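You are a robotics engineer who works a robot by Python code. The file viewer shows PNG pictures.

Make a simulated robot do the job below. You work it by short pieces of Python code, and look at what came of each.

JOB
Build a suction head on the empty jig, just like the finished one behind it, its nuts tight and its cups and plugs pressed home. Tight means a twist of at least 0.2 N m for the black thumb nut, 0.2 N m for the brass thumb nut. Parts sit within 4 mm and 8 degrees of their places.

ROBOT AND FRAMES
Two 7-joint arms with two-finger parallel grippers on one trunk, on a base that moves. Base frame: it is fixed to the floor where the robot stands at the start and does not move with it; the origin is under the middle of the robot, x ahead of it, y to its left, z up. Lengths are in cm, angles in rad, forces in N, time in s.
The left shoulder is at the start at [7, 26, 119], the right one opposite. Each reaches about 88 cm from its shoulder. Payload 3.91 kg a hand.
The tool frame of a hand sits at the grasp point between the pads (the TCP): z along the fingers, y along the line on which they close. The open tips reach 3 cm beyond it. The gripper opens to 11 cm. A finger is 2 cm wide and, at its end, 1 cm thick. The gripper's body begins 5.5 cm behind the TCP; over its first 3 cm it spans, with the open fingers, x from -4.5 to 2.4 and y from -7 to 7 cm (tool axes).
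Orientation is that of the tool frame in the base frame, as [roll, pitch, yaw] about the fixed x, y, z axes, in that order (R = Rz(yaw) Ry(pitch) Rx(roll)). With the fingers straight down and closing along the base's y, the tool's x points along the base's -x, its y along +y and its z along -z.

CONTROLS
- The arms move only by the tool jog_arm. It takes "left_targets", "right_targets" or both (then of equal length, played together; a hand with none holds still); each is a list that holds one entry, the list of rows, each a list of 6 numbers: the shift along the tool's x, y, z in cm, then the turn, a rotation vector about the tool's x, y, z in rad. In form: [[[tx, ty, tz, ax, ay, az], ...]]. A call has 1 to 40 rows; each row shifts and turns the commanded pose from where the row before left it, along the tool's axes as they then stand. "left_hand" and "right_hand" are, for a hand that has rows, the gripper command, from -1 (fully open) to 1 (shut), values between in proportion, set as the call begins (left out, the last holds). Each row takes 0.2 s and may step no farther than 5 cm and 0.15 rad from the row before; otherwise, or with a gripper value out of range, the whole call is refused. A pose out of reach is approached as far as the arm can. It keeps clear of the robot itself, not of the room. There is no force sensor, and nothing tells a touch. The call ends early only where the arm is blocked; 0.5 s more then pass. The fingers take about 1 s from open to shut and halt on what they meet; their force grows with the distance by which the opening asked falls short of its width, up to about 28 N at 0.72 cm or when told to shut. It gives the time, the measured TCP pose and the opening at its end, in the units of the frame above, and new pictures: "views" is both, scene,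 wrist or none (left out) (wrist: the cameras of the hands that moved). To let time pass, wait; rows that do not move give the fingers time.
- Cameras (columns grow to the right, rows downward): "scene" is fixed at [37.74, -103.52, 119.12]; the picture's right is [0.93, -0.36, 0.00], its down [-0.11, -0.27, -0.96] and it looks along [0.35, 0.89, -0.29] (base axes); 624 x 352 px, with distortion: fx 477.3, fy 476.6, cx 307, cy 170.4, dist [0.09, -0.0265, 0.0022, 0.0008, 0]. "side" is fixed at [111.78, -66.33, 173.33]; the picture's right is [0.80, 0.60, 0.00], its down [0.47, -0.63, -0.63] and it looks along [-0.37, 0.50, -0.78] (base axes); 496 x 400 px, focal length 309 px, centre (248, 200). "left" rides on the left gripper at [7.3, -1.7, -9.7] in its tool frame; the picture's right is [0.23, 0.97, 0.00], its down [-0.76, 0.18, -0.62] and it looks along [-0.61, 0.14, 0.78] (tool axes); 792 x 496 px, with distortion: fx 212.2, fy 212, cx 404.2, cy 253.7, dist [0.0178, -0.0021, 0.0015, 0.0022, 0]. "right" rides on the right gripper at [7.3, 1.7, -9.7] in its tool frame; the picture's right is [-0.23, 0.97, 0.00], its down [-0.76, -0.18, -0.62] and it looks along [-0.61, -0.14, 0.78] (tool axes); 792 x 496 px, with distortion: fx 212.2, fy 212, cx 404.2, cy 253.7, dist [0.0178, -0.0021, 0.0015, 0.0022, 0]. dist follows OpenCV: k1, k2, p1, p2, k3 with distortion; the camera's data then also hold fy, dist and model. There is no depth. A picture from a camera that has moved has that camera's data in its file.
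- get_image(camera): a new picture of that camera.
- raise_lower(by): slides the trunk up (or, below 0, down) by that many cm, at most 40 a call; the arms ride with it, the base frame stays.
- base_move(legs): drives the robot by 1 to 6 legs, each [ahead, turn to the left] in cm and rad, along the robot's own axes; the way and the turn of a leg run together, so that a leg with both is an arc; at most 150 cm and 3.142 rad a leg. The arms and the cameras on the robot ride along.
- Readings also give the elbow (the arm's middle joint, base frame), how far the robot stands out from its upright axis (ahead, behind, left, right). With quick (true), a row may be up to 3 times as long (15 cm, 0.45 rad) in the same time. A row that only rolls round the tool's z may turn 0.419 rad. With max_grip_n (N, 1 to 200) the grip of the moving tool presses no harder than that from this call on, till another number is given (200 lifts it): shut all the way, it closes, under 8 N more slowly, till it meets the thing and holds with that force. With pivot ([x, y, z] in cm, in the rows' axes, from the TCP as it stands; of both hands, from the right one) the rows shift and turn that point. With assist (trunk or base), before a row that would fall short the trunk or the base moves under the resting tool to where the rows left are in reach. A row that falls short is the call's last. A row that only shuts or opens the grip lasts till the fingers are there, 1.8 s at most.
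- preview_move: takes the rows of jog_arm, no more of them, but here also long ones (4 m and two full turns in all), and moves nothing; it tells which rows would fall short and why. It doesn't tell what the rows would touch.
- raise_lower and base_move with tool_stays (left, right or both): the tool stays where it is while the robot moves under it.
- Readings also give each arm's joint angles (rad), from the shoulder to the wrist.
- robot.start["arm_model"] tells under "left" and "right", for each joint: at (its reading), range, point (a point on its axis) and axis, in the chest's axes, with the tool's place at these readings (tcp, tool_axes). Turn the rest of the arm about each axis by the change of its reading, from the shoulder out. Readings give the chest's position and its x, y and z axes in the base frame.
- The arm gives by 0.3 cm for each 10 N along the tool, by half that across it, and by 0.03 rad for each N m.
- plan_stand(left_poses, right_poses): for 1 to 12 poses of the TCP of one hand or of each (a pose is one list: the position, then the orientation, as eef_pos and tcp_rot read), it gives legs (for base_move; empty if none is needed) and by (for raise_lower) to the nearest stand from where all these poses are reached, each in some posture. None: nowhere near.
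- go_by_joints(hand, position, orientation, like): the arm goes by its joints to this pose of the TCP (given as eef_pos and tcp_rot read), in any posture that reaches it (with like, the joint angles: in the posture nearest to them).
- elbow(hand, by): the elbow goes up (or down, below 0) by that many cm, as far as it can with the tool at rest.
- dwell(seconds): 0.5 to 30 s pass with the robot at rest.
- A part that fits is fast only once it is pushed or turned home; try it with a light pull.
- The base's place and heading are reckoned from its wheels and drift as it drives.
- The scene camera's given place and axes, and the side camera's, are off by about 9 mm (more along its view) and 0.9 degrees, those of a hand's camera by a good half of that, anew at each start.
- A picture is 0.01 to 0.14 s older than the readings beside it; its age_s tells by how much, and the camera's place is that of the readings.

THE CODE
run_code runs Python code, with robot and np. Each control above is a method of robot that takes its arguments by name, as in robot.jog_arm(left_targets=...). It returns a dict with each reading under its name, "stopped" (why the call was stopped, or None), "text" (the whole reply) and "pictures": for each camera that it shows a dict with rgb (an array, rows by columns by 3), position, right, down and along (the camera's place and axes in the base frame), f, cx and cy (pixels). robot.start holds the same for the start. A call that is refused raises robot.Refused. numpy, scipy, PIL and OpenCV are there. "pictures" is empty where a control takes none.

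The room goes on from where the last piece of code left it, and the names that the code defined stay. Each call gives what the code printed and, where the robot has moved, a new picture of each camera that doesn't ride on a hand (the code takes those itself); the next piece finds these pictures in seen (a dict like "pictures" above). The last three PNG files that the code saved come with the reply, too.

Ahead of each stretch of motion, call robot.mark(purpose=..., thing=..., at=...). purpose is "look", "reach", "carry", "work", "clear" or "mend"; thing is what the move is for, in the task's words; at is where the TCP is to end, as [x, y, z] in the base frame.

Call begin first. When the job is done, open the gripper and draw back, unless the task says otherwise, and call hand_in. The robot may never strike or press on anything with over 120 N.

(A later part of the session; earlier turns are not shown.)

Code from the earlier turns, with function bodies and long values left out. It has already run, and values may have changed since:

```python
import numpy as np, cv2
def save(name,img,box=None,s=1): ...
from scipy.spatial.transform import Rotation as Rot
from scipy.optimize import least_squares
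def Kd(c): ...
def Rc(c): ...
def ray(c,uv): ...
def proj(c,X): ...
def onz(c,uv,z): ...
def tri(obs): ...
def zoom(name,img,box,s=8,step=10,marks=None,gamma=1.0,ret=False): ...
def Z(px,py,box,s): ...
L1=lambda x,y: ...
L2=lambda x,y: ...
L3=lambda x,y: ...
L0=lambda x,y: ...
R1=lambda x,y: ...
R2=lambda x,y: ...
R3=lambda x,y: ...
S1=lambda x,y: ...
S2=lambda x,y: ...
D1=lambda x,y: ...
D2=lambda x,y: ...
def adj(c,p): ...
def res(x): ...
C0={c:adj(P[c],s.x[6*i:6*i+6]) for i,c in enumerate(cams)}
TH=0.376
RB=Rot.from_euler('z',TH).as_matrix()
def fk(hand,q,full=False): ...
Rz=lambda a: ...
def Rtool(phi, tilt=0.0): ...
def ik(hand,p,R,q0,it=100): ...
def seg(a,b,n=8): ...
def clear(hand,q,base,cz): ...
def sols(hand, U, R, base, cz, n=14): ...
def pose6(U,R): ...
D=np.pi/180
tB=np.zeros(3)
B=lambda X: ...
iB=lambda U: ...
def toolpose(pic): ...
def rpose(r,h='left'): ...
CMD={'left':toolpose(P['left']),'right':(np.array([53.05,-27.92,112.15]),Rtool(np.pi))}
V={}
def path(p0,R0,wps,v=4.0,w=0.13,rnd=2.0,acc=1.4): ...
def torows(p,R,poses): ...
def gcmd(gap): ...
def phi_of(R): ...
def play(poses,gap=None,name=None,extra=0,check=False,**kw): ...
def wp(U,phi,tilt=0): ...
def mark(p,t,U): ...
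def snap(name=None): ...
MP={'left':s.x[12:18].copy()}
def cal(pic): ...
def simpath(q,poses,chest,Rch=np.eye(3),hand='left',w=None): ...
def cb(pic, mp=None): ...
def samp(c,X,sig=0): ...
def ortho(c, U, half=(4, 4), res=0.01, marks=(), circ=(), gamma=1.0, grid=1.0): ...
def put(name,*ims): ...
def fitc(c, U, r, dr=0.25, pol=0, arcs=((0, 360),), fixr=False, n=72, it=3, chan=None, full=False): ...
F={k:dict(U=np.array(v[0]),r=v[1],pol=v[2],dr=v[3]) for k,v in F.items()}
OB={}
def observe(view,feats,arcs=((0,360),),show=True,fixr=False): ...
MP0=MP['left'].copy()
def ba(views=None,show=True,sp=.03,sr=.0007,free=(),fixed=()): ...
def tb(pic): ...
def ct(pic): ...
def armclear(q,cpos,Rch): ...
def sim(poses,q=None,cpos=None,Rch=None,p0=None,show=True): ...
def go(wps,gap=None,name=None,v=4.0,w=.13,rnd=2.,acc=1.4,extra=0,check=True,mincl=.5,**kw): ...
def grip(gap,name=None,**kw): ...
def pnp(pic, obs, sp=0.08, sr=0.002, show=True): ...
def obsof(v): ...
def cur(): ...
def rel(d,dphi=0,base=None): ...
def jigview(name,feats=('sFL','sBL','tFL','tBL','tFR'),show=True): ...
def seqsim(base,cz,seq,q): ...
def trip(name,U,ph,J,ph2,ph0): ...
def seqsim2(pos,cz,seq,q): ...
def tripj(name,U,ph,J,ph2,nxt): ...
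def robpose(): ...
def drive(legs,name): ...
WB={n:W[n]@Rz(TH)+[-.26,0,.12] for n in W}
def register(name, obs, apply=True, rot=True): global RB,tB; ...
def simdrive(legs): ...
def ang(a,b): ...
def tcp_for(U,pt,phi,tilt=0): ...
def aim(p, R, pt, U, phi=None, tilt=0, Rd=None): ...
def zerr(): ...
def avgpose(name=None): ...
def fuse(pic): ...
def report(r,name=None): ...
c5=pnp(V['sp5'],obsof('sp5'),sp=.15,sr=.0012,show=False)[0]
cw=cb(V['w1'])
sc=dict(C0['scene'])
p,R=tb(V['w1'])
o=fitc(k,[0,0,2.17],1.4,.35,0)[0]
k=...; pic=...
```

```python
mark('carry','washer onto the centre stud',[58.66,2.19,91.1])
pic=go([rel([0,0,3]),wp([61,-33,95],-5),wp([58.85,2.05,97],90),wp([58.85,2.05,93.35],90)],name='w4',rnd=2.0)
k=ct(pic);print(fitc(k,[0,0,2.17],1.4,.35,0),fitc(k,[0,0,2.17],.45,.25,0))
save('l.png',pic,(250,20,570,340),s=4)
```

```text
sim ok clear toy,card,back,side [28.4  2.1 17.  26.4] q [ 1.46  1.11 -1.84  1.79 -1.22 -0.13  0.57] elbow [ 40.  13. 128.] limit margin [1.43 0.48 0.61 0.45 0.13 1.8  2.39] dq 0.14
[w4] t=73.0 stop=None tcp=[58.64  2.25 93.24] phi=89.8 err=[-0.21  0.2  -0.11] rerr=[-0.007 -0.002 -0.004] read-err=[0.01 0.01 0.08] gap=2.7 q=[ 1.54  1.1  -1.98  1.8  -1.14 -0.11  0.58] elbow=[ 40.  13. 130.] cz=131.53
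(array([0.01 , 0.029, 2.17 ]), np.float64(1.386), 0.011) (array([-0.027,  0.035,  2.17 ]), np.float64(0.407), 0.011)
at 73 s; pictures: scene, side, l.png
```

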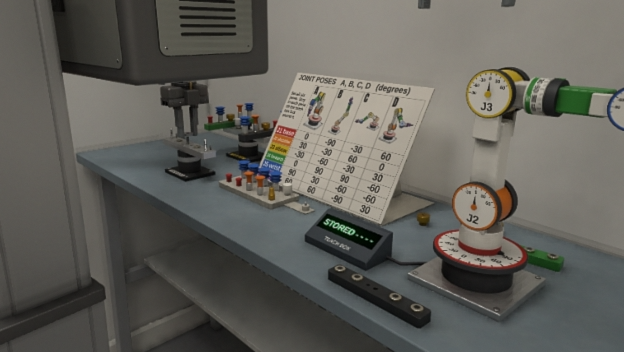

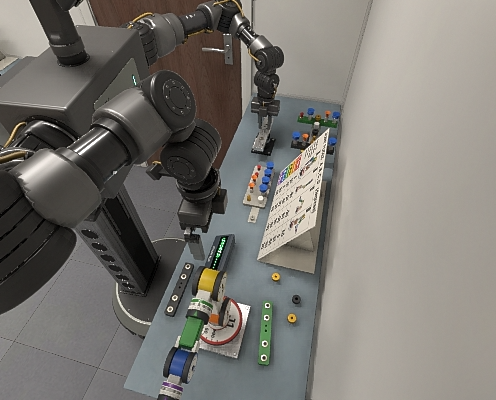

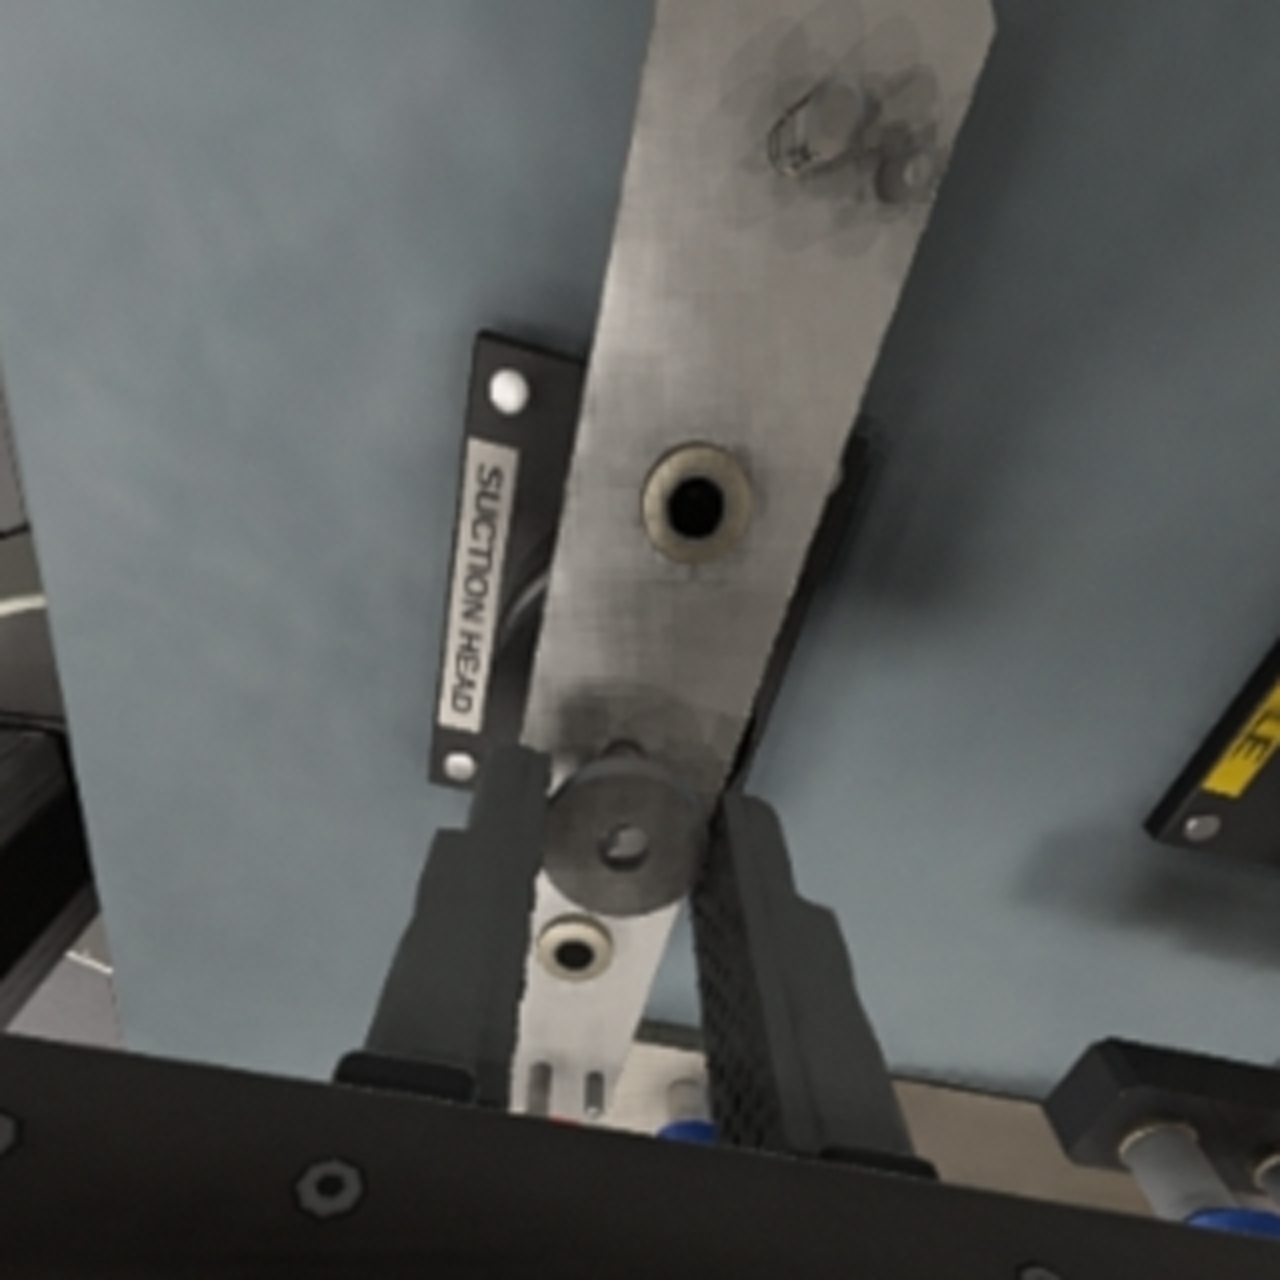

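```python
F['kL']=dict(U=np.array([58.63,6.82,88.4]),r=.43,pol=1,dr=.25);F['kR']=dict(U=np.array([58.63,-2.38,88.4]),r=.43,pol=1,dr=.25)
for v in ['bm9','bm10']: observe(v,['sBR','tFR','tFL','kL','kR'],show=False)
observe('w4',['sFL','sFR','tFR','tFL','kL','kR'])
STAND={v:0 for v in ['s0','f1','f2','f3','f4','f6','f7','f8','f9','f10','t1']};STAND.update({v:2 for v in ['sp5','sp6','sp7','sp9','bm4','bm5','bm6','bm7','bm8','bm9','bm10','w4']})
def ba(views=None,show=True,sp=.055,sr=.0012,fixed=(),cur=None):
    global RB,tB
    ob=[(k,uv) for k,uv in OB.items() if k[0] in STAND and (views is None or k[0] in views)]
    vs=sorted({k[0] for k,_ in ob}); fs=sorted({k[1] for k,_ in ob});st=sorted({STAND[v] for v in vs}-{0})
    U0=np.array([F[f]['U'] for f in fs]);piv=np.array([58.66,2.19,0]);n1=6+3*len(st);nb=n1+6*len(vs)
    IDX={v:([fs.index(k[1]) for k,_ in ob if k[0]==v],np.array([uv for k,uv in ob if k[0]==v])) for v in vs}
    def frame(v,x):
        pic=V[v]
        if STAND[v]==0: return pic['RB'],pic['tB']
        y=x[6+3*st.index(STAND[v]):][:3];R=pic['RB']@Rz(y[2]);return R,pic['tB']+pic['RB']@(piv+[y[0],y[1],0])-R@piv
    def cam(v,x):
        d=dict(V[v]);d['RB'],d['tB']=frame(v,x);i=vs.index(v);return adj(cb(d,x[:6]),x[n1+6*i:n1+6+6*i])
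    def res(x):
        U=x[nb:].reshape(-1,3);r=[((proj(cam(v,x),U[IDX[v][0]])-IDX[v][1])/.15).ravel() for v in vs]
        r+= [(x[:3]-MP0[:3])/.25,(x[3:6]-MP0[3:])/.004,(x[6:n1].reshape(-1,3)/[1,1,.02]).ravel(),((U-U0)/np.array([.003 if f in fixed else 1. for f in fs])[:,None]).ravel()]
        e=x[n1:nb].reshape(-1,6); r+=[(e[:,:3]/sp).ravel(),(e[:,3:]/sr).ravel()]
        # held parts sit on the closing plane
        d=dict(V['w3']);keep=MP['left'];MP['left']=x[:6];k=ct(d);MP['left']=keep
        r+=[[onz(k,HELD[0],HELD[1])[1]/.02]]
        return np.concatenate(r)
    so=least_squares(res,np.r_[MP['left'],np.zeros(nb-6),U0.ravel()],loss='soft_l1',max_nfev=12,x_scale='jac')
    cov=np.linalg.inv(so.jac.T@so.jac);U=so.x[nb:].reshape(-1,3)
    print('mount',so.x[:6].round(4),'sd',np.sqrt(np.diag(cov)[:6]).round(4),'stands',so.x[6:n1].round(3))
    for i,f in enumerate(fs):
        if show: print(f,U[i].round(3),(U[i]-U0[i]).round(2),'rms',np.sqrt(np.mean([np.sum((proj(cam(k[0],so.x),U[i])-uv)**2) for k,uv in ob if k[1]==f])).round(2))
        F[f]['U']=U[i].copy()
    if show: print({v:(Rc(cb(V[v]))@so.x[n1+6*i:n1+3+6*i]).round(2).tolist() for i,v in enumerate(vs)})
    fr={v:frame(v,so.x) for v in vs}
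    for v in vs: V[v]['RB'],V[v]['tB']=fr[v]
    MP['left']=so.x[:6].copy()
    if cur: RB,tB=V[cur]['RB'].copy(),V[cur]['tB'].copy()
HELD=(proj(ct(V['w3']),[0,.04,2.17]),2.17)
ba(cur='w4')
```

```text
w4 sFL [55.001  6.805 81.061] 0.385 0.005 d [0.02 0.  ]
w4 sFR [55.027 -2.391 81.073] 0.4 0.007 d [-0.01 -0.01]
w4 tFR [76.521  0.716 81.064] 0.437 0.013 d [0.04 0.03]
w4 tFL [76.463  9.937 81.075] 0.438 0.01 d [0.02 0.05]
w4 kL [58.689  6.889 88.4  ] 0.44 0.006 d [0.06 0.07]
w4 kR [58.678 -2.378 88.4  ] 0.432 0.005 d [0.05 0.  ]
mount [-0.052 -0.075  0.105  0.006  0.001 -0.009] sd [0.025 0.107 0.134 0.001 0.002 0.002] stands [-0.003  0.001  0.   ]
boss [58.61   2.25  83.881] [-0.  0.  0.] rms 0.12
fl [60.315 21.44  81.074] [ 0.   -0.   -0.01] rms 0.05
fl2 [58.656  2.202 85.04 ] [-0.    0.01  0.01] rms 0.29
flh1 [58.583 20.651 81.069] [ 0.   -0.   -0.01] rms 0.11
flh2 [60.508 23.337 81.031] [-0.   -0.   -0.01] rms 0.06
kL [58.631  6.893 88.572] [0.   0.07 0.17] rms 0.77
kR [58.614 -2.352 88.449] [-0.02  0.03  0.05] rms 0.3
pinB [60.514  2.225 84.866] [ 0. -0. -0.] rms 0.11
pinL [57.658  3.86  84.854] [ 0.   -0.01 -0.01] rms 0.05
sBL [62.193  6.838 81.056] [-0.  0. -0.] rms 0.14
sBR [62.228 -2.387 80.986] [-0.   -0.01 -0.02] rms 0.22
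sFL [54.983  6.802 81.06 ] [ 0. -0. -0.] rms 0.14
sFR [55.03  -2.389 81.064] [-0.   -0.01 -0.01] rms 0.18
tBL [83.667  9.915 81.053] [0. 0. 0.] rms 0.15
tFL [76.443  9.888 81.076] [-0.  0.  0.] rms 0.11
tFR [76.489  0.679 81.065] [ 0.01 -0.    0.  ] rms 0.1
{'bm10': [-0.01, -0.01, 0.0], 'bm4': [0.13, -0.03, 0.04], 'bm5': [0.01, -0.0, -0.01], 'bm6': [0.04, -0.01, -0.0], 'bm7': [0.01, -0.05, -0.0], 'bm8': [0.01, 0.04, 0.02], 'bm9': [0.03, 0.03, -0.02], 'f1': [-0.01, -0.04, 0.02], 'f10': [0.05, 0.05, 0.01], 'f3': [-0.01, -0.01, 0.0], 'f4': [0.05, 0.09, 0.03], 'f6': [-0.03, -0.02, -0.02], 'f7': [-0.05, -0.0, 0.01], 'f8': [-0.04, -0.01, -0.03], 'f9': [0.03, -0.0, 0.01], 's0': [0.0, 0.01, 0.0], 'sp5': [-0.0, 0.0, -0.01], 'sp6': [0.03, -0.06, 0.02], 'sp7': [0.05, 0.01, 0.04], 'sp9': [0.02, -0.03, -0.01], 't1': [0.02, -0.03, -0.0], 'w4': [-0.02, -0.02, -0.01]}
at 73 s; pictures: none, as the robot has not moved
```

```python
def locate(name,feats,show=True,sp=.12):
    observe(name,feats,show=False)
    return pnp(V[name],obsof(name),sp=sp,sr=.0012,show=show)
c2,p,R=locate('w4',[])
S=np.array([58.64,2.22,90.08]);hw=np.array([0,.035,2.17+.5])
e=p+R@hw-S;print(e)
pic=go([rel([-e[0],-e[1],-.2]),rel([-e[0],-e[1],-e[2]-.35])],name='w5',v=.3,acc=.4,rnd=.05,extra=1)
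c2,p,R=locate('w5',['sFL','sFR','tFR','tFL','kL','kR'])
k=ct(pic);print(fitc(k,[0,0,2.17],1.4,.2,0),p+R@hw-S,zerr())
save('l.png',pic,(350,170,470,290),s=7)
```

```text
pnp [-0.051  0.004  0.031  0.     0.     0.002] res [[0.1, -0.2], [0.3, -0.0], [0.1, -0.0], [-0.0, 0.0], [-0.1, 0.0], [-0.2, 0.0]] tool [58.603  2.225 93.258] phi 89.77 z axis [ 0.003 -0.005 -1.   ]
[ 0.006 -0.01   0.508]
sim ok clear toy,card,back,side [62.  18.  26.5 26.7] q [ 1.53  1.09 -1.99  1.79 -1.13 -0.12  0.58] elbow [ 41.  13. 129.] limit margin [1.43 1.47 0.58 0.71 0.32 1.89 2.41] dq 0.01
[w5] t=74.0 stop=None tcp=[58.64  2.25 92.46] phi=89.9 err=[-0.21  0.2  -0.03] rerr=[-0.007 -0.001 -0.002] read-err=[ 0.02 -0.01  0.16] gap=2.7 q=[ 1.52  1.09 -1.99  1.79 -1.13 -0.12  0.57] elbow=[ 40.  13. 129.] cz=131.53
pnp [-0.1   -0.028  0.077  0.     0.     0.004] res [[0.2, -0.2], [0.2, 0.0], [-0.0, 0.1], [-0.0, -0.1], [-0.1, 0.1], [-0.2, -0.0]] tool [58.561  2.206 92.458] phi 89.74 z axis [ 0.003 -0.005 -1.   ]
(array([0.012, 0.029, 2.17 ]), np.float64(1.387), 0.011) [-0.038 -0.027 -0.292] 0.04718753084767968
at 74 s; pictures: scene, side, l.png
```

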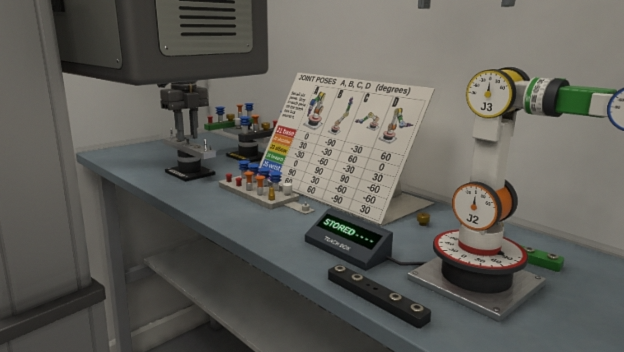

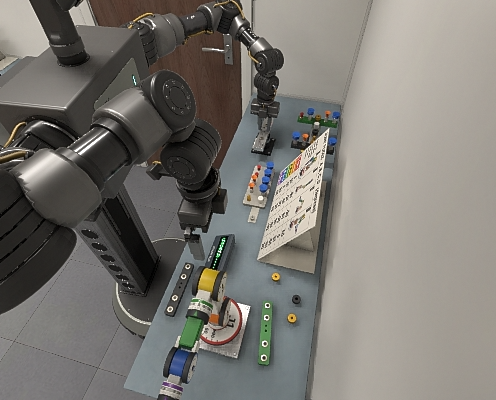

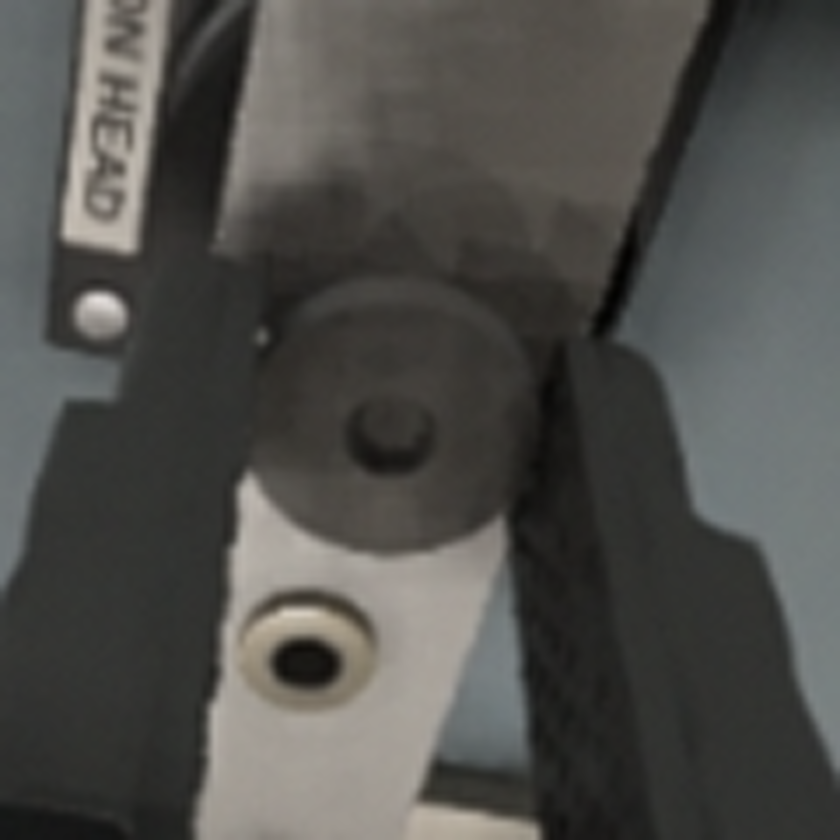

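```python
pic=go([rel([.02,.02,-1.33])],name='w6',v=.6,acc=.6)
assert zerr()<.4
mark('clear','washer',[58.66,2.2,96])
pic=grip(4.0,'w7')
pic=go([rel([0,0,5.5])],name='w8',v=3)
save('l.png',pic,(300,100,520,300),s=5)
```

```text
sim ok clear toy,card,back,side [62.  17.5 26.4 26.8] q [ 1.5   1.08 -1.99  1.77 -1.1  -0.13  0.57] elbow [ 41.  13. 129.] limit margin [1.45 1.48 0.57 0.73 0.35 1.88 2.42] dq 0.01
[w6] t=74.8 stop=None tcp=[58.63  2.22 91.24] phi=89.8 err=[-0.23  0.14  0.08] rerr=[-0.004 -0.    -0.004] read-err=[-0.1  -0.01 -0.13] gap=2.7 q=[ 1.49  1.08 -1.99  1.76 -1.09 -0.12  0.56] elbow=[ 41.  13. 129.] cz=131.53
[w7] t=75.6 stop=None tcp=[58.53  2.09 91.24] phi=89.7 err=[-0.33  0.02  0.08] rerr=[-0.004  0.    -0.005] read-err=[-0.02  0.09 -0.07] gap=3.99 q=[ 1.49  1.08 -1.99  1.77 -1.1  -0.13  0.56] elbow=[ 41.  13. 129.] cz=131.53
sim ok clear toy,card,back,side [62.  17.8 26.4 26.3] q [ 1.62  1.12 -1.96  1.85 -1.23 -0.07  0.62] elbow [ 40.  13. 131.] limit margin [1.35 1.45 0.58 0.66 0.23 1.89 2.38] dq 0.05
[w8] t=76.8 stop=None tcp=[58.5   2.27 96.74] phi=89.7 err=[-0.37  0.19  0.08] rerr=[-0.002 -0.002 -0.005] read-err=[ 0.05 -0.04 -0.03] gap=3.99 q=[ 1.62  1.13 -1.94  1.86 -1.26 -0.07  0.62] elbow=[ 39.  14. 131.] cz=130.85
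at 77 s; pictures: scene, side, l.png
```

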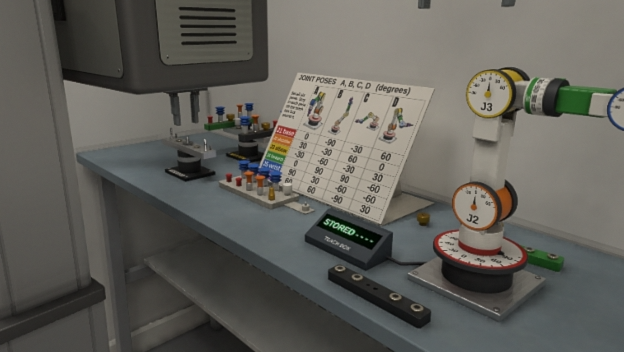

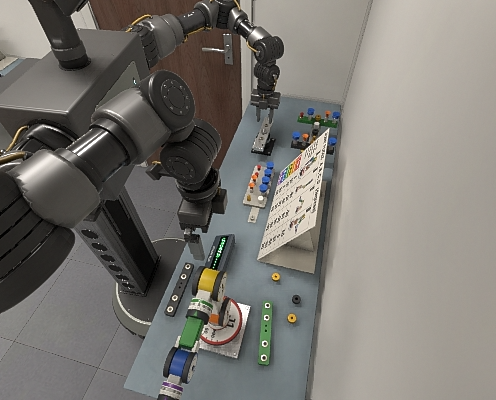

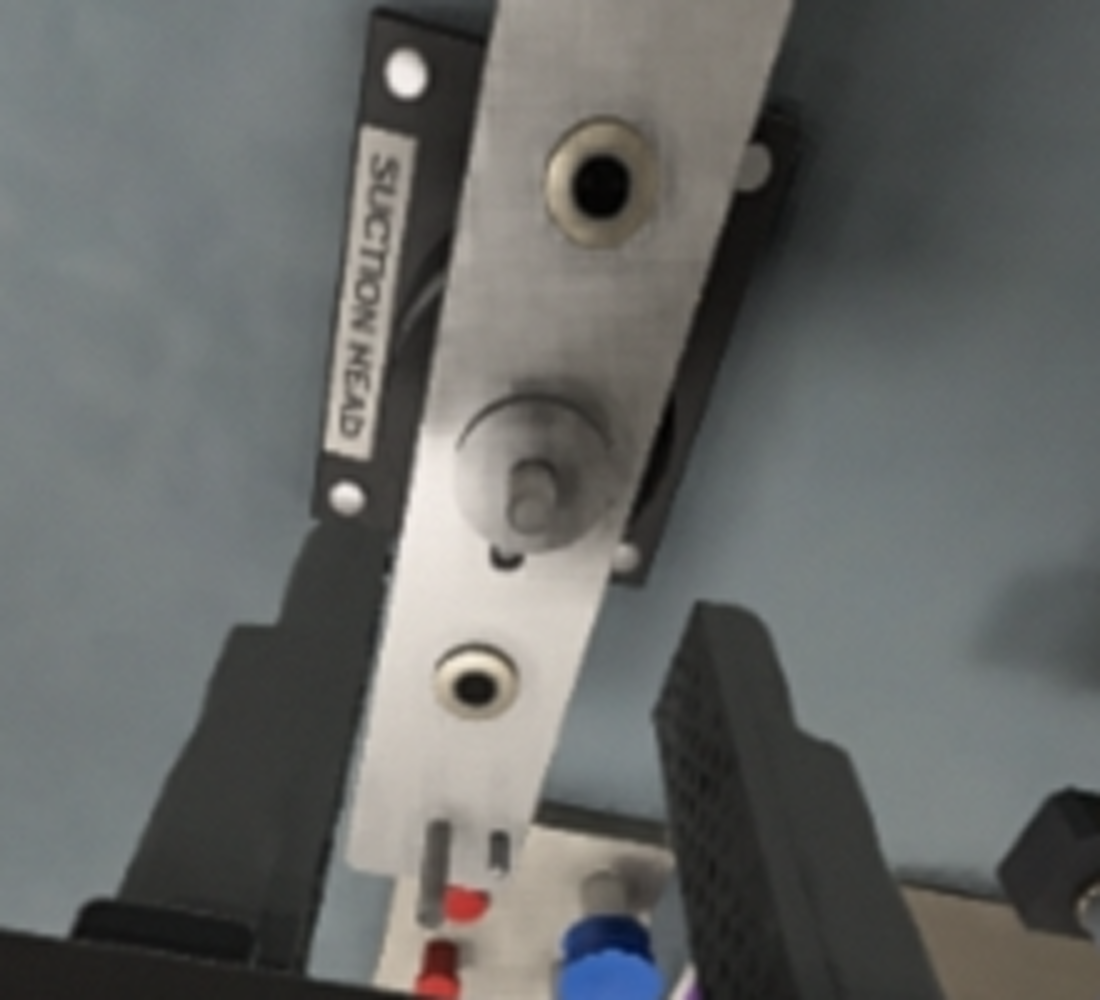

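```python
observe('w8',['sFL','sFR','tFR','tFL','kL','kR'],show=False);STAND['w8']=2;STAND['w5']=2
def atheading(U,phi,h):
    # bench pose now that comes to (U,phi) once the base has turned to heading h
    u,v,h0=robpose();a=h0-h*D;c=np.array([u,v,0]);return wp(Rz(a)@(np.array(U,float)-c)+c,phi+a/D)
mark('reach','black thumb nut',[84.3,-65.4,83.6])
pic=go([atheading([68.5,-63.5,99],108,-45)],name='n0',gap=4.6)
pic=drive([[0,float(-45*D-robpose()[2])]],'n1')
save('l.png',pic,s=2)
```

```text
sim ok clear toy,card,back,side [47.  13.4 23.2 26.4] q [ 1.58  0.62 -1.79  2.02 -1.37 -0.08  2.48] elbow [ 54.   1. 131.] limit margin [1.35 1.02 0.63 0.49 0.09 1.91 0.52] dq 0.06
[n0] t=79.6 stop=None tcp=[ 62.27 -19.83  99.03] phi=158.5 err=[-0.41  0.06  0.03] rerr=[-0.    -0.005 -0.001] read-err=[ 0.06 -0.01  0.02] gap=4.6 q=[ 1.69  0.6  -1.96  2.05 -1.24 -0.06  2.51] elbow=[ 55.   1. 133.] cz=130.73
end 19.5 -48.0 -45.0 left clear [ 5.9  5.7  6.1 39.7] right clear [ 5.3 28.4 22.5]
[n1] t=82.7 stop=None tcp=[ 68.23 -63.58  98.98] phi=107.4 err=[-0.19  0.45 -0.02] rerr=[-0.002 -0.001 -0.001] read-err=[0.11 0.02 0.02] gap=4.6 q=[ 1.69  0.6  -1.96  2.04 -1.24 -0.06  2.51] elbow=[ 80. -45. 134.] cz=130.74
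[35.31, -37.4, -0.399] [ 19.415 -48.013  -0.794]
at 83 s; pictures: scene, side, l.png
```

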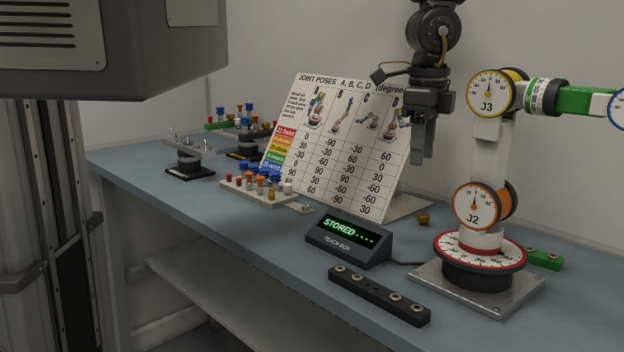

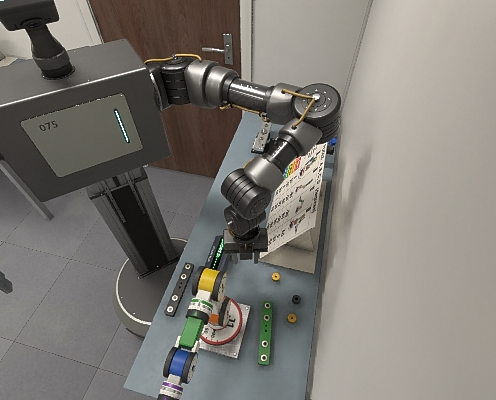

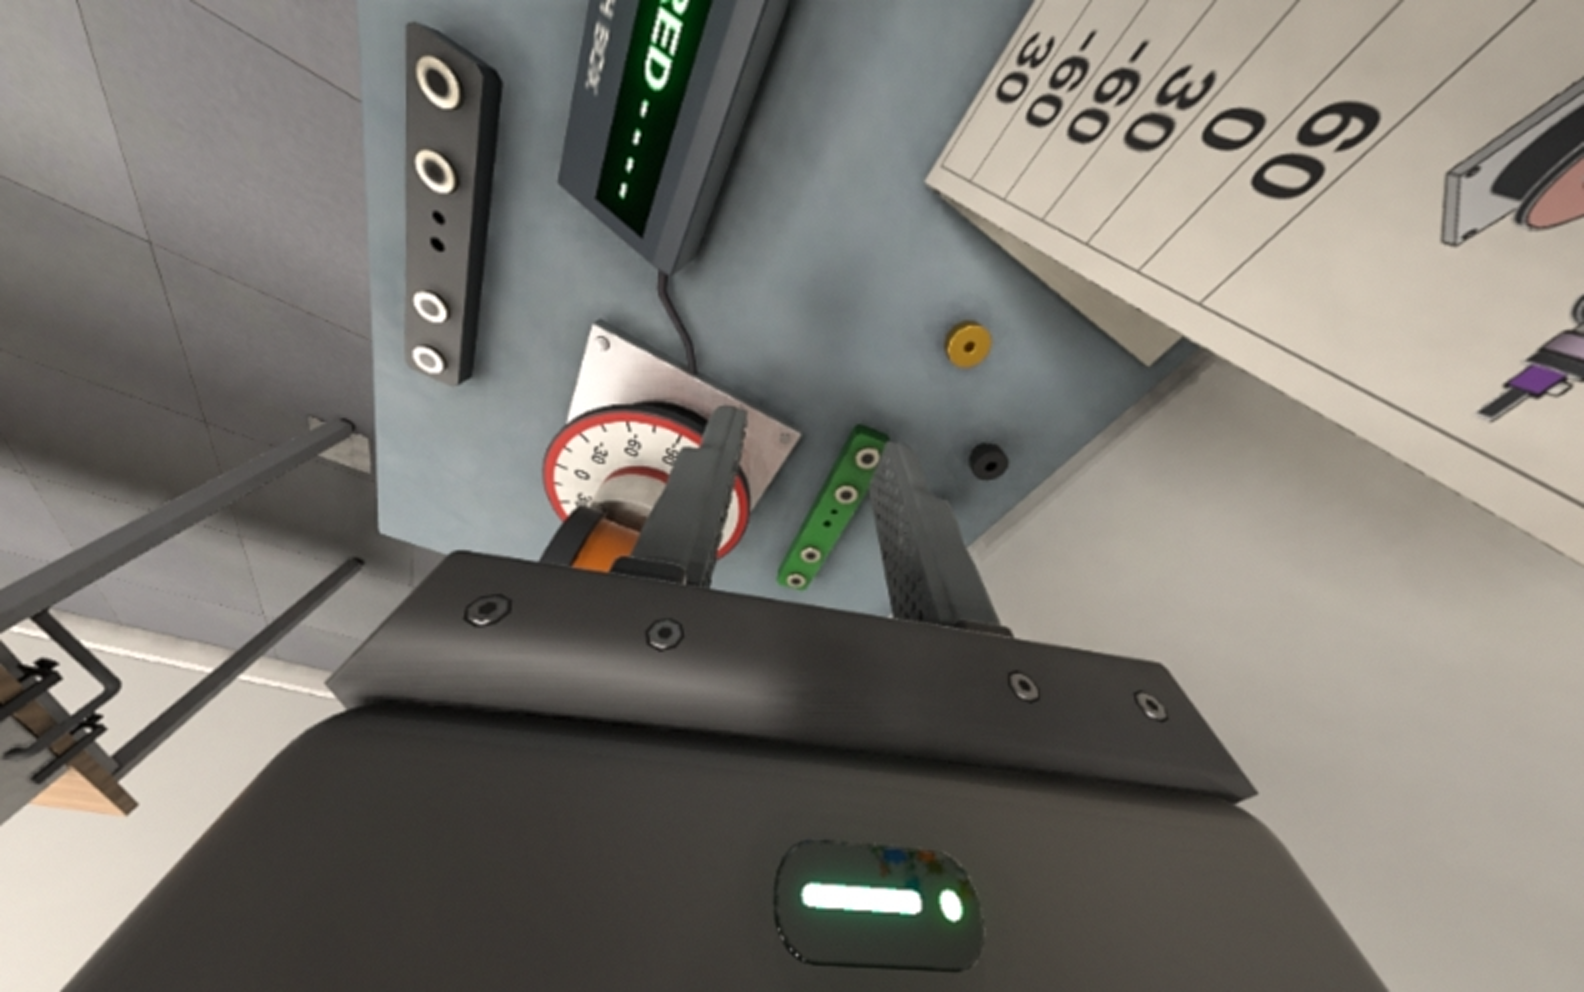

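```python
def resync(g=.6,pose=None):
    p,R=V['last']['tp'] if pose is None else (iB(pose[0]),RB@pose[1]);P0,R0=CMD['left']
    CMD['left']=(P0+g*(p-P0),Rot.from_rotvec(g*Rot.from_matrix(R@R0.T).as_rotvec()).as_matrix()@R0)
resync(.8)
register('n1',[(WB[n],L0(*p)) for n,p in dict(gb1=(868,458),gb2=(846,494),gb3=(811,554),gb4=(796,580),bn1=(969,346),tb1=(602,343),bb1=(437,82),bb2=(436,171),bb_p=(438,217),bb_c=(437,244),bb3=(430,306),bb4=(428,359)).items()])
c=cb(V['n1'])
nk=onz(c,L0(991,465),82.1);print(nk,'side',B(onz(C0['side'],D2(1274,438),82.0)*1)*0+onz(C0['side'],D2(1274,438),82.0)@Rz(TH))
print('edge',[onz(c,L0(*p),79.93).round(1) for p in [(1198,347),(975,545),(1212,357),(985,555)]])
print('card edge',[onz(c,L0(*p),80).round(2) for p in [(926,181),(1148,364)]])
put('l.png',ortho(c,nk,(3,3),.01,gamma=.6),ortho(c,[76.7,-59.6,81.9],(3,3),.01))
pic=go([wp([76,-65.5,96],125),wp([nk[0],nk[1],89.5],150)],name='n2',v=3.5)
put('r.png',ortho(cb(pic),nk,(3,3),.008,gamma=.6))
save('s.png',pic,s=2)
```

```text
register [ 0.305  0.114  0.004 -0.    -0.014  0.018 -0.     0.     0.   ] res [[-0.1, -0.1], [-0.1, 0.6], [-0.4, 0.6], [-0.3, 0.0], [0.0, -0.4], [0.6, -1.1], [-0.1, -0.3], [-0.5, 0.2], [0.6, -0.2], [0.3, -0.0], [0.5, 0.4], [-0.1, 0.4]]
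[ 84.116 -65.002  82.1  ] side [ 84.555 -65.224  82.   ]
edge [array([ 90.4, -52.3,  79.9]), array([ 90.9, -72.6,  79.9]), array([ 91.8, -52.2,  79.9]), array([ 92.6, -73.1,  79.9])]
card edge [array([ 69.59, -54.57,  80.  ]), array([ 88.66, -54.57,  80.  ])]
sim ok clear toy,card,back,side [ 4.8  4.4  2.3 74.3] q [ 1.48  0.61 -1.99  1.31 -1.1   0.05  2.57] elbow [ 79. -45. 127.] limit margin [1.29 1.01 0.58 0.51 0.23 1.95 0.43] dq 0.13
[n2] t=84.7 stop=None tcp=[ 84.15 -64.91  89.57] phi=150.0 err=[0.04 0.09 0.07] rerr=[-0.002  0.003  0.001] read-err=[-0.1   0.    0.03] gap=4.6 q=[ 1.48  0.61 -1.98  1.31 -1.1   0.05  2.57] elbow=[ 79. -44. 127.] cz=130.75
at 85 s; pictures: scene, side, l.png, r.png, s.png
```

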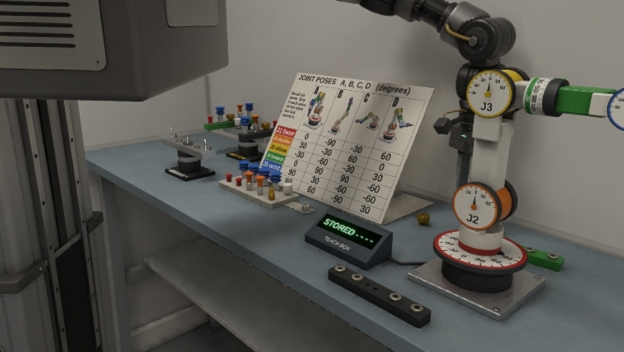

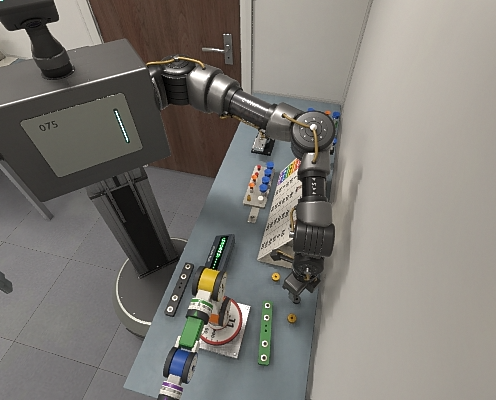

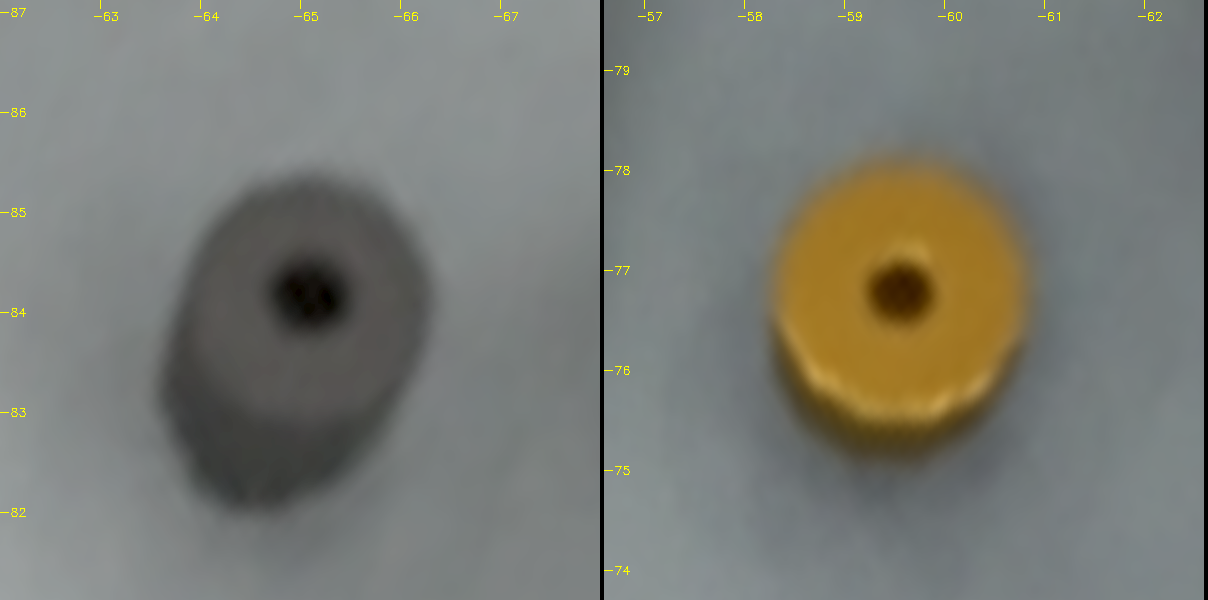

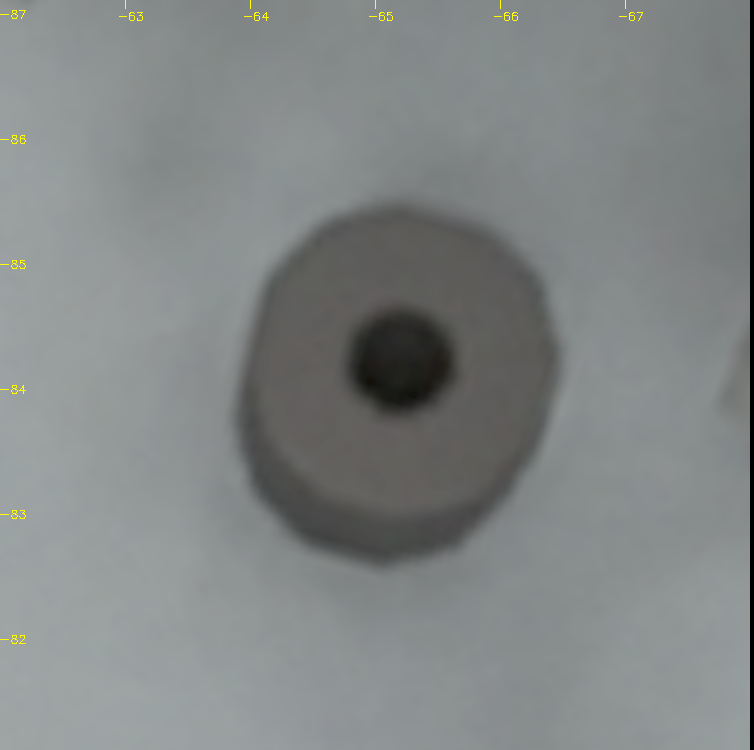

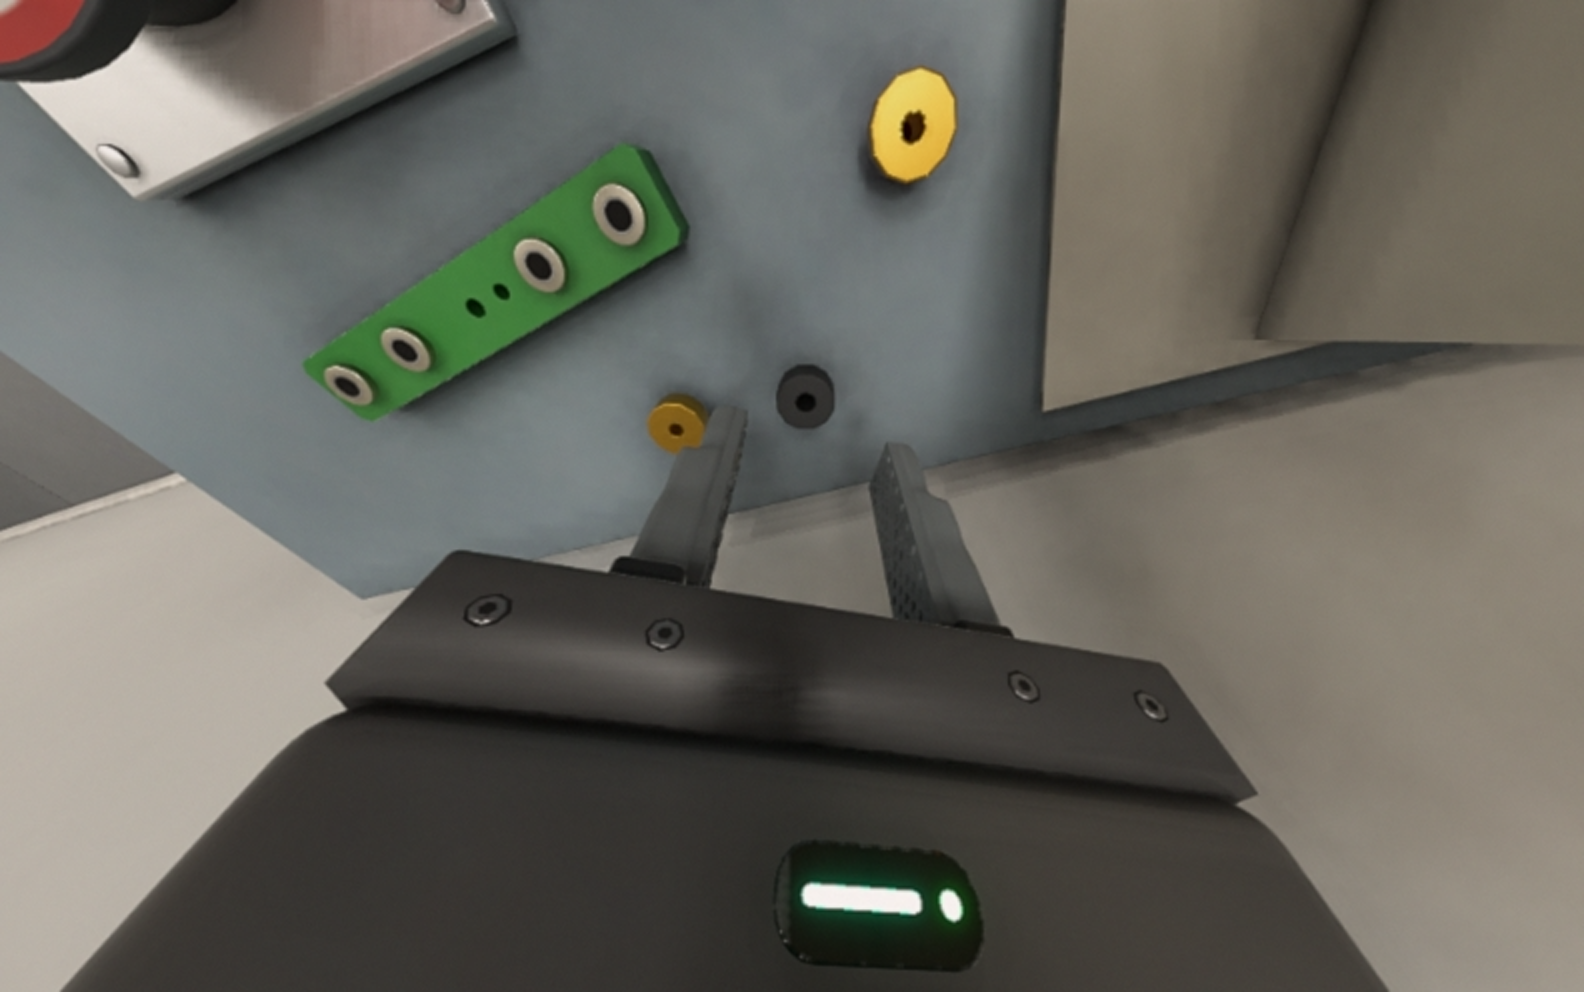

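```python
c=cb(V['n2']);o=fitc(c,[84.24,-65.21,82.0],.42,.25,1);print(o)
p,R=tb(V['n2'])
a=aim(p,R,[0,0,0],[o[0][0],o[0][1],83.55],163)
pic=go([(a[0]+[0,0,2.5],a[1]),a],name='n3',v=2,acc=1,gap=4.0)
k=ct(pic);o=fitc(k,[0,0,1.55],.42,.3,1);print(o)
if abs(o[0][0])<.3 and abs(o[0][1])<.3:
    pic=grip(0,'n4');k=ct(pic);print(fitc(k,[0,0,1.55],.42,.3,1))
put('l.png',ortho(ct(V['n3']),[0,0,1.55],(3,3),.008,gamma=.5),ortho(k,[0,0,1.55],(3,3),.008,gamma=.5))
```

```text
(array([ 84.273, -65.22 ,  82.   ]), np.float64(0.427), 0.008)
sim ok clear toy,card,back,side [10.9  4.2  2.2 74.2] q [ 1.35  0.54 -1.97  1.14 -1.03  0.03  2.71] elbow [ 78. -46. 122.] limit margin [1.5  0.95 0.59 1.1  0.37 1.97 0.27] dq 0.05
[n3] t=86.0 stop=None tcp=[ 84.3  -65.23  83.55] phi=163.0 err=[0.02 0.08 0.08] rerr=[-0.    -0.002  0.001] read-err=[-0.11 -0.15 -0.01] gap=3.99 q=[ 1.34  0.55 -1.95  1.14 -1.04  0.02  2.7 ] elbow=[ 78. -46. 122.] cz=130.75
(array([-0.048,  0.084,  1.55 ]), np.float64(0.431), 0.007)
[n4] t=86.7 stop=None tcp=[ 84.31 -65.24  83.52] phi=163.0 err=[0.03 0.08 0.05] rerr=[-0.    -0.002  0.001] read-err=[-0.1  -0.14 -0.01] gap=2.48 q=[ 1.34  0.55 -1.95  1.13 -1.04  0.02  2.7 ] elbow=[ 78. -46. 122.] cz=130.75
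(array([-0.038,  0.042,  1.55 ]), np.float64(0.438), 0.008)
at 87 s; pictures: scene, side, l.png
```

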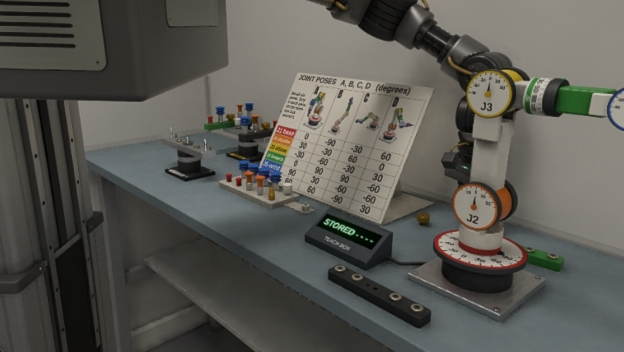

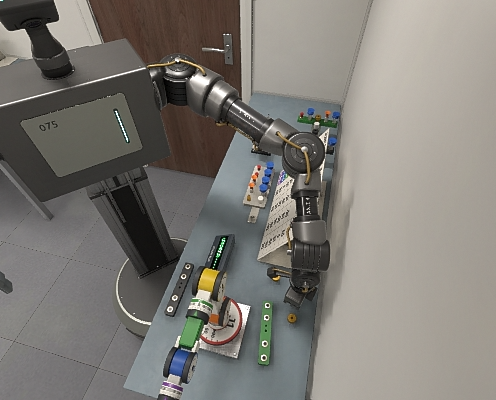

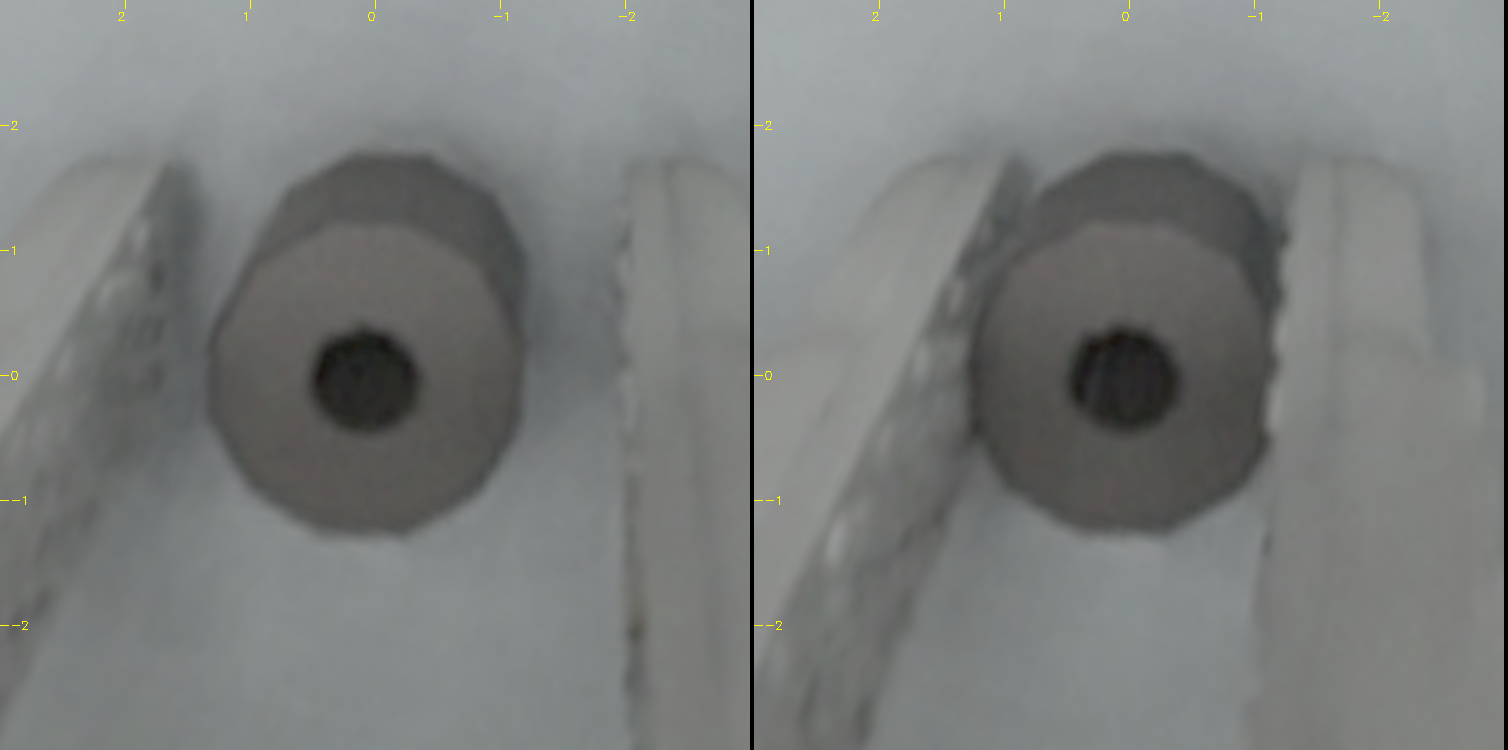

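```python
mark('carry','black thumb nut onto the centre stud',[58.65,2.2,93.5])
pic=go([rel([0,0,5],-4),wp([77,-65.5,96],128),wp([68.5,-62.5,99.5],108)],name='n5',v=3.5)
resync()
pic=drive([[0,float(5*D-robpose()[2])]],'n6');resync(.8)
save('l.png',pic,s=2)
```

```text
sim ok clear toy,card,back,side [ 5.7  4.3  2.2 74.3] q [ 1.68  0.65 -1.92  2.07 -1.28 -0.06  2.51] elbow [ 80. -43. 133.] limit margin [1.29 0.96 0.62 0.44 0.19 1.95 0.3 ] dq 0.13
[n5] t=89.3 stop=None tcp=[ 68.34 -62.52  99.59] phi=108.1 err=[-0.16 -0.02  0.09] rerr=[-0.002 -0.005  0.002] read-err=[0.13 0.01 0.03] gap=2.48 q=[ 1.7   0.64 -1.96  2.08 -1.25 -0.05  2.52] elbow=[ 79. -43. 134.] cz=130.68
end 19.3 -47.9 5.0 left clear [ 8.1  6.1  6.1 37.9] right clear [ 5.4 27.8 22.3]
[n6] t=92.2 stop=None tcp=[ 61.4  -18.67  99.6 ] phi=159.5 err=[ 0.02 -0.08  0.04] rerr=[0.001 0.    0.002] read-err=[0.14 0.05 0.01] gap=2.48 q=[ 1.7   0.64 -1.96  2.08 -1.25 -0.06  2.52] elbow=[ 53.   2. 134.] cz=130.63
[35.41, -37.96, 0.491] [ 19.235 -47.862   0.097]
at 92 s; pictures: scene, side, l.png
```

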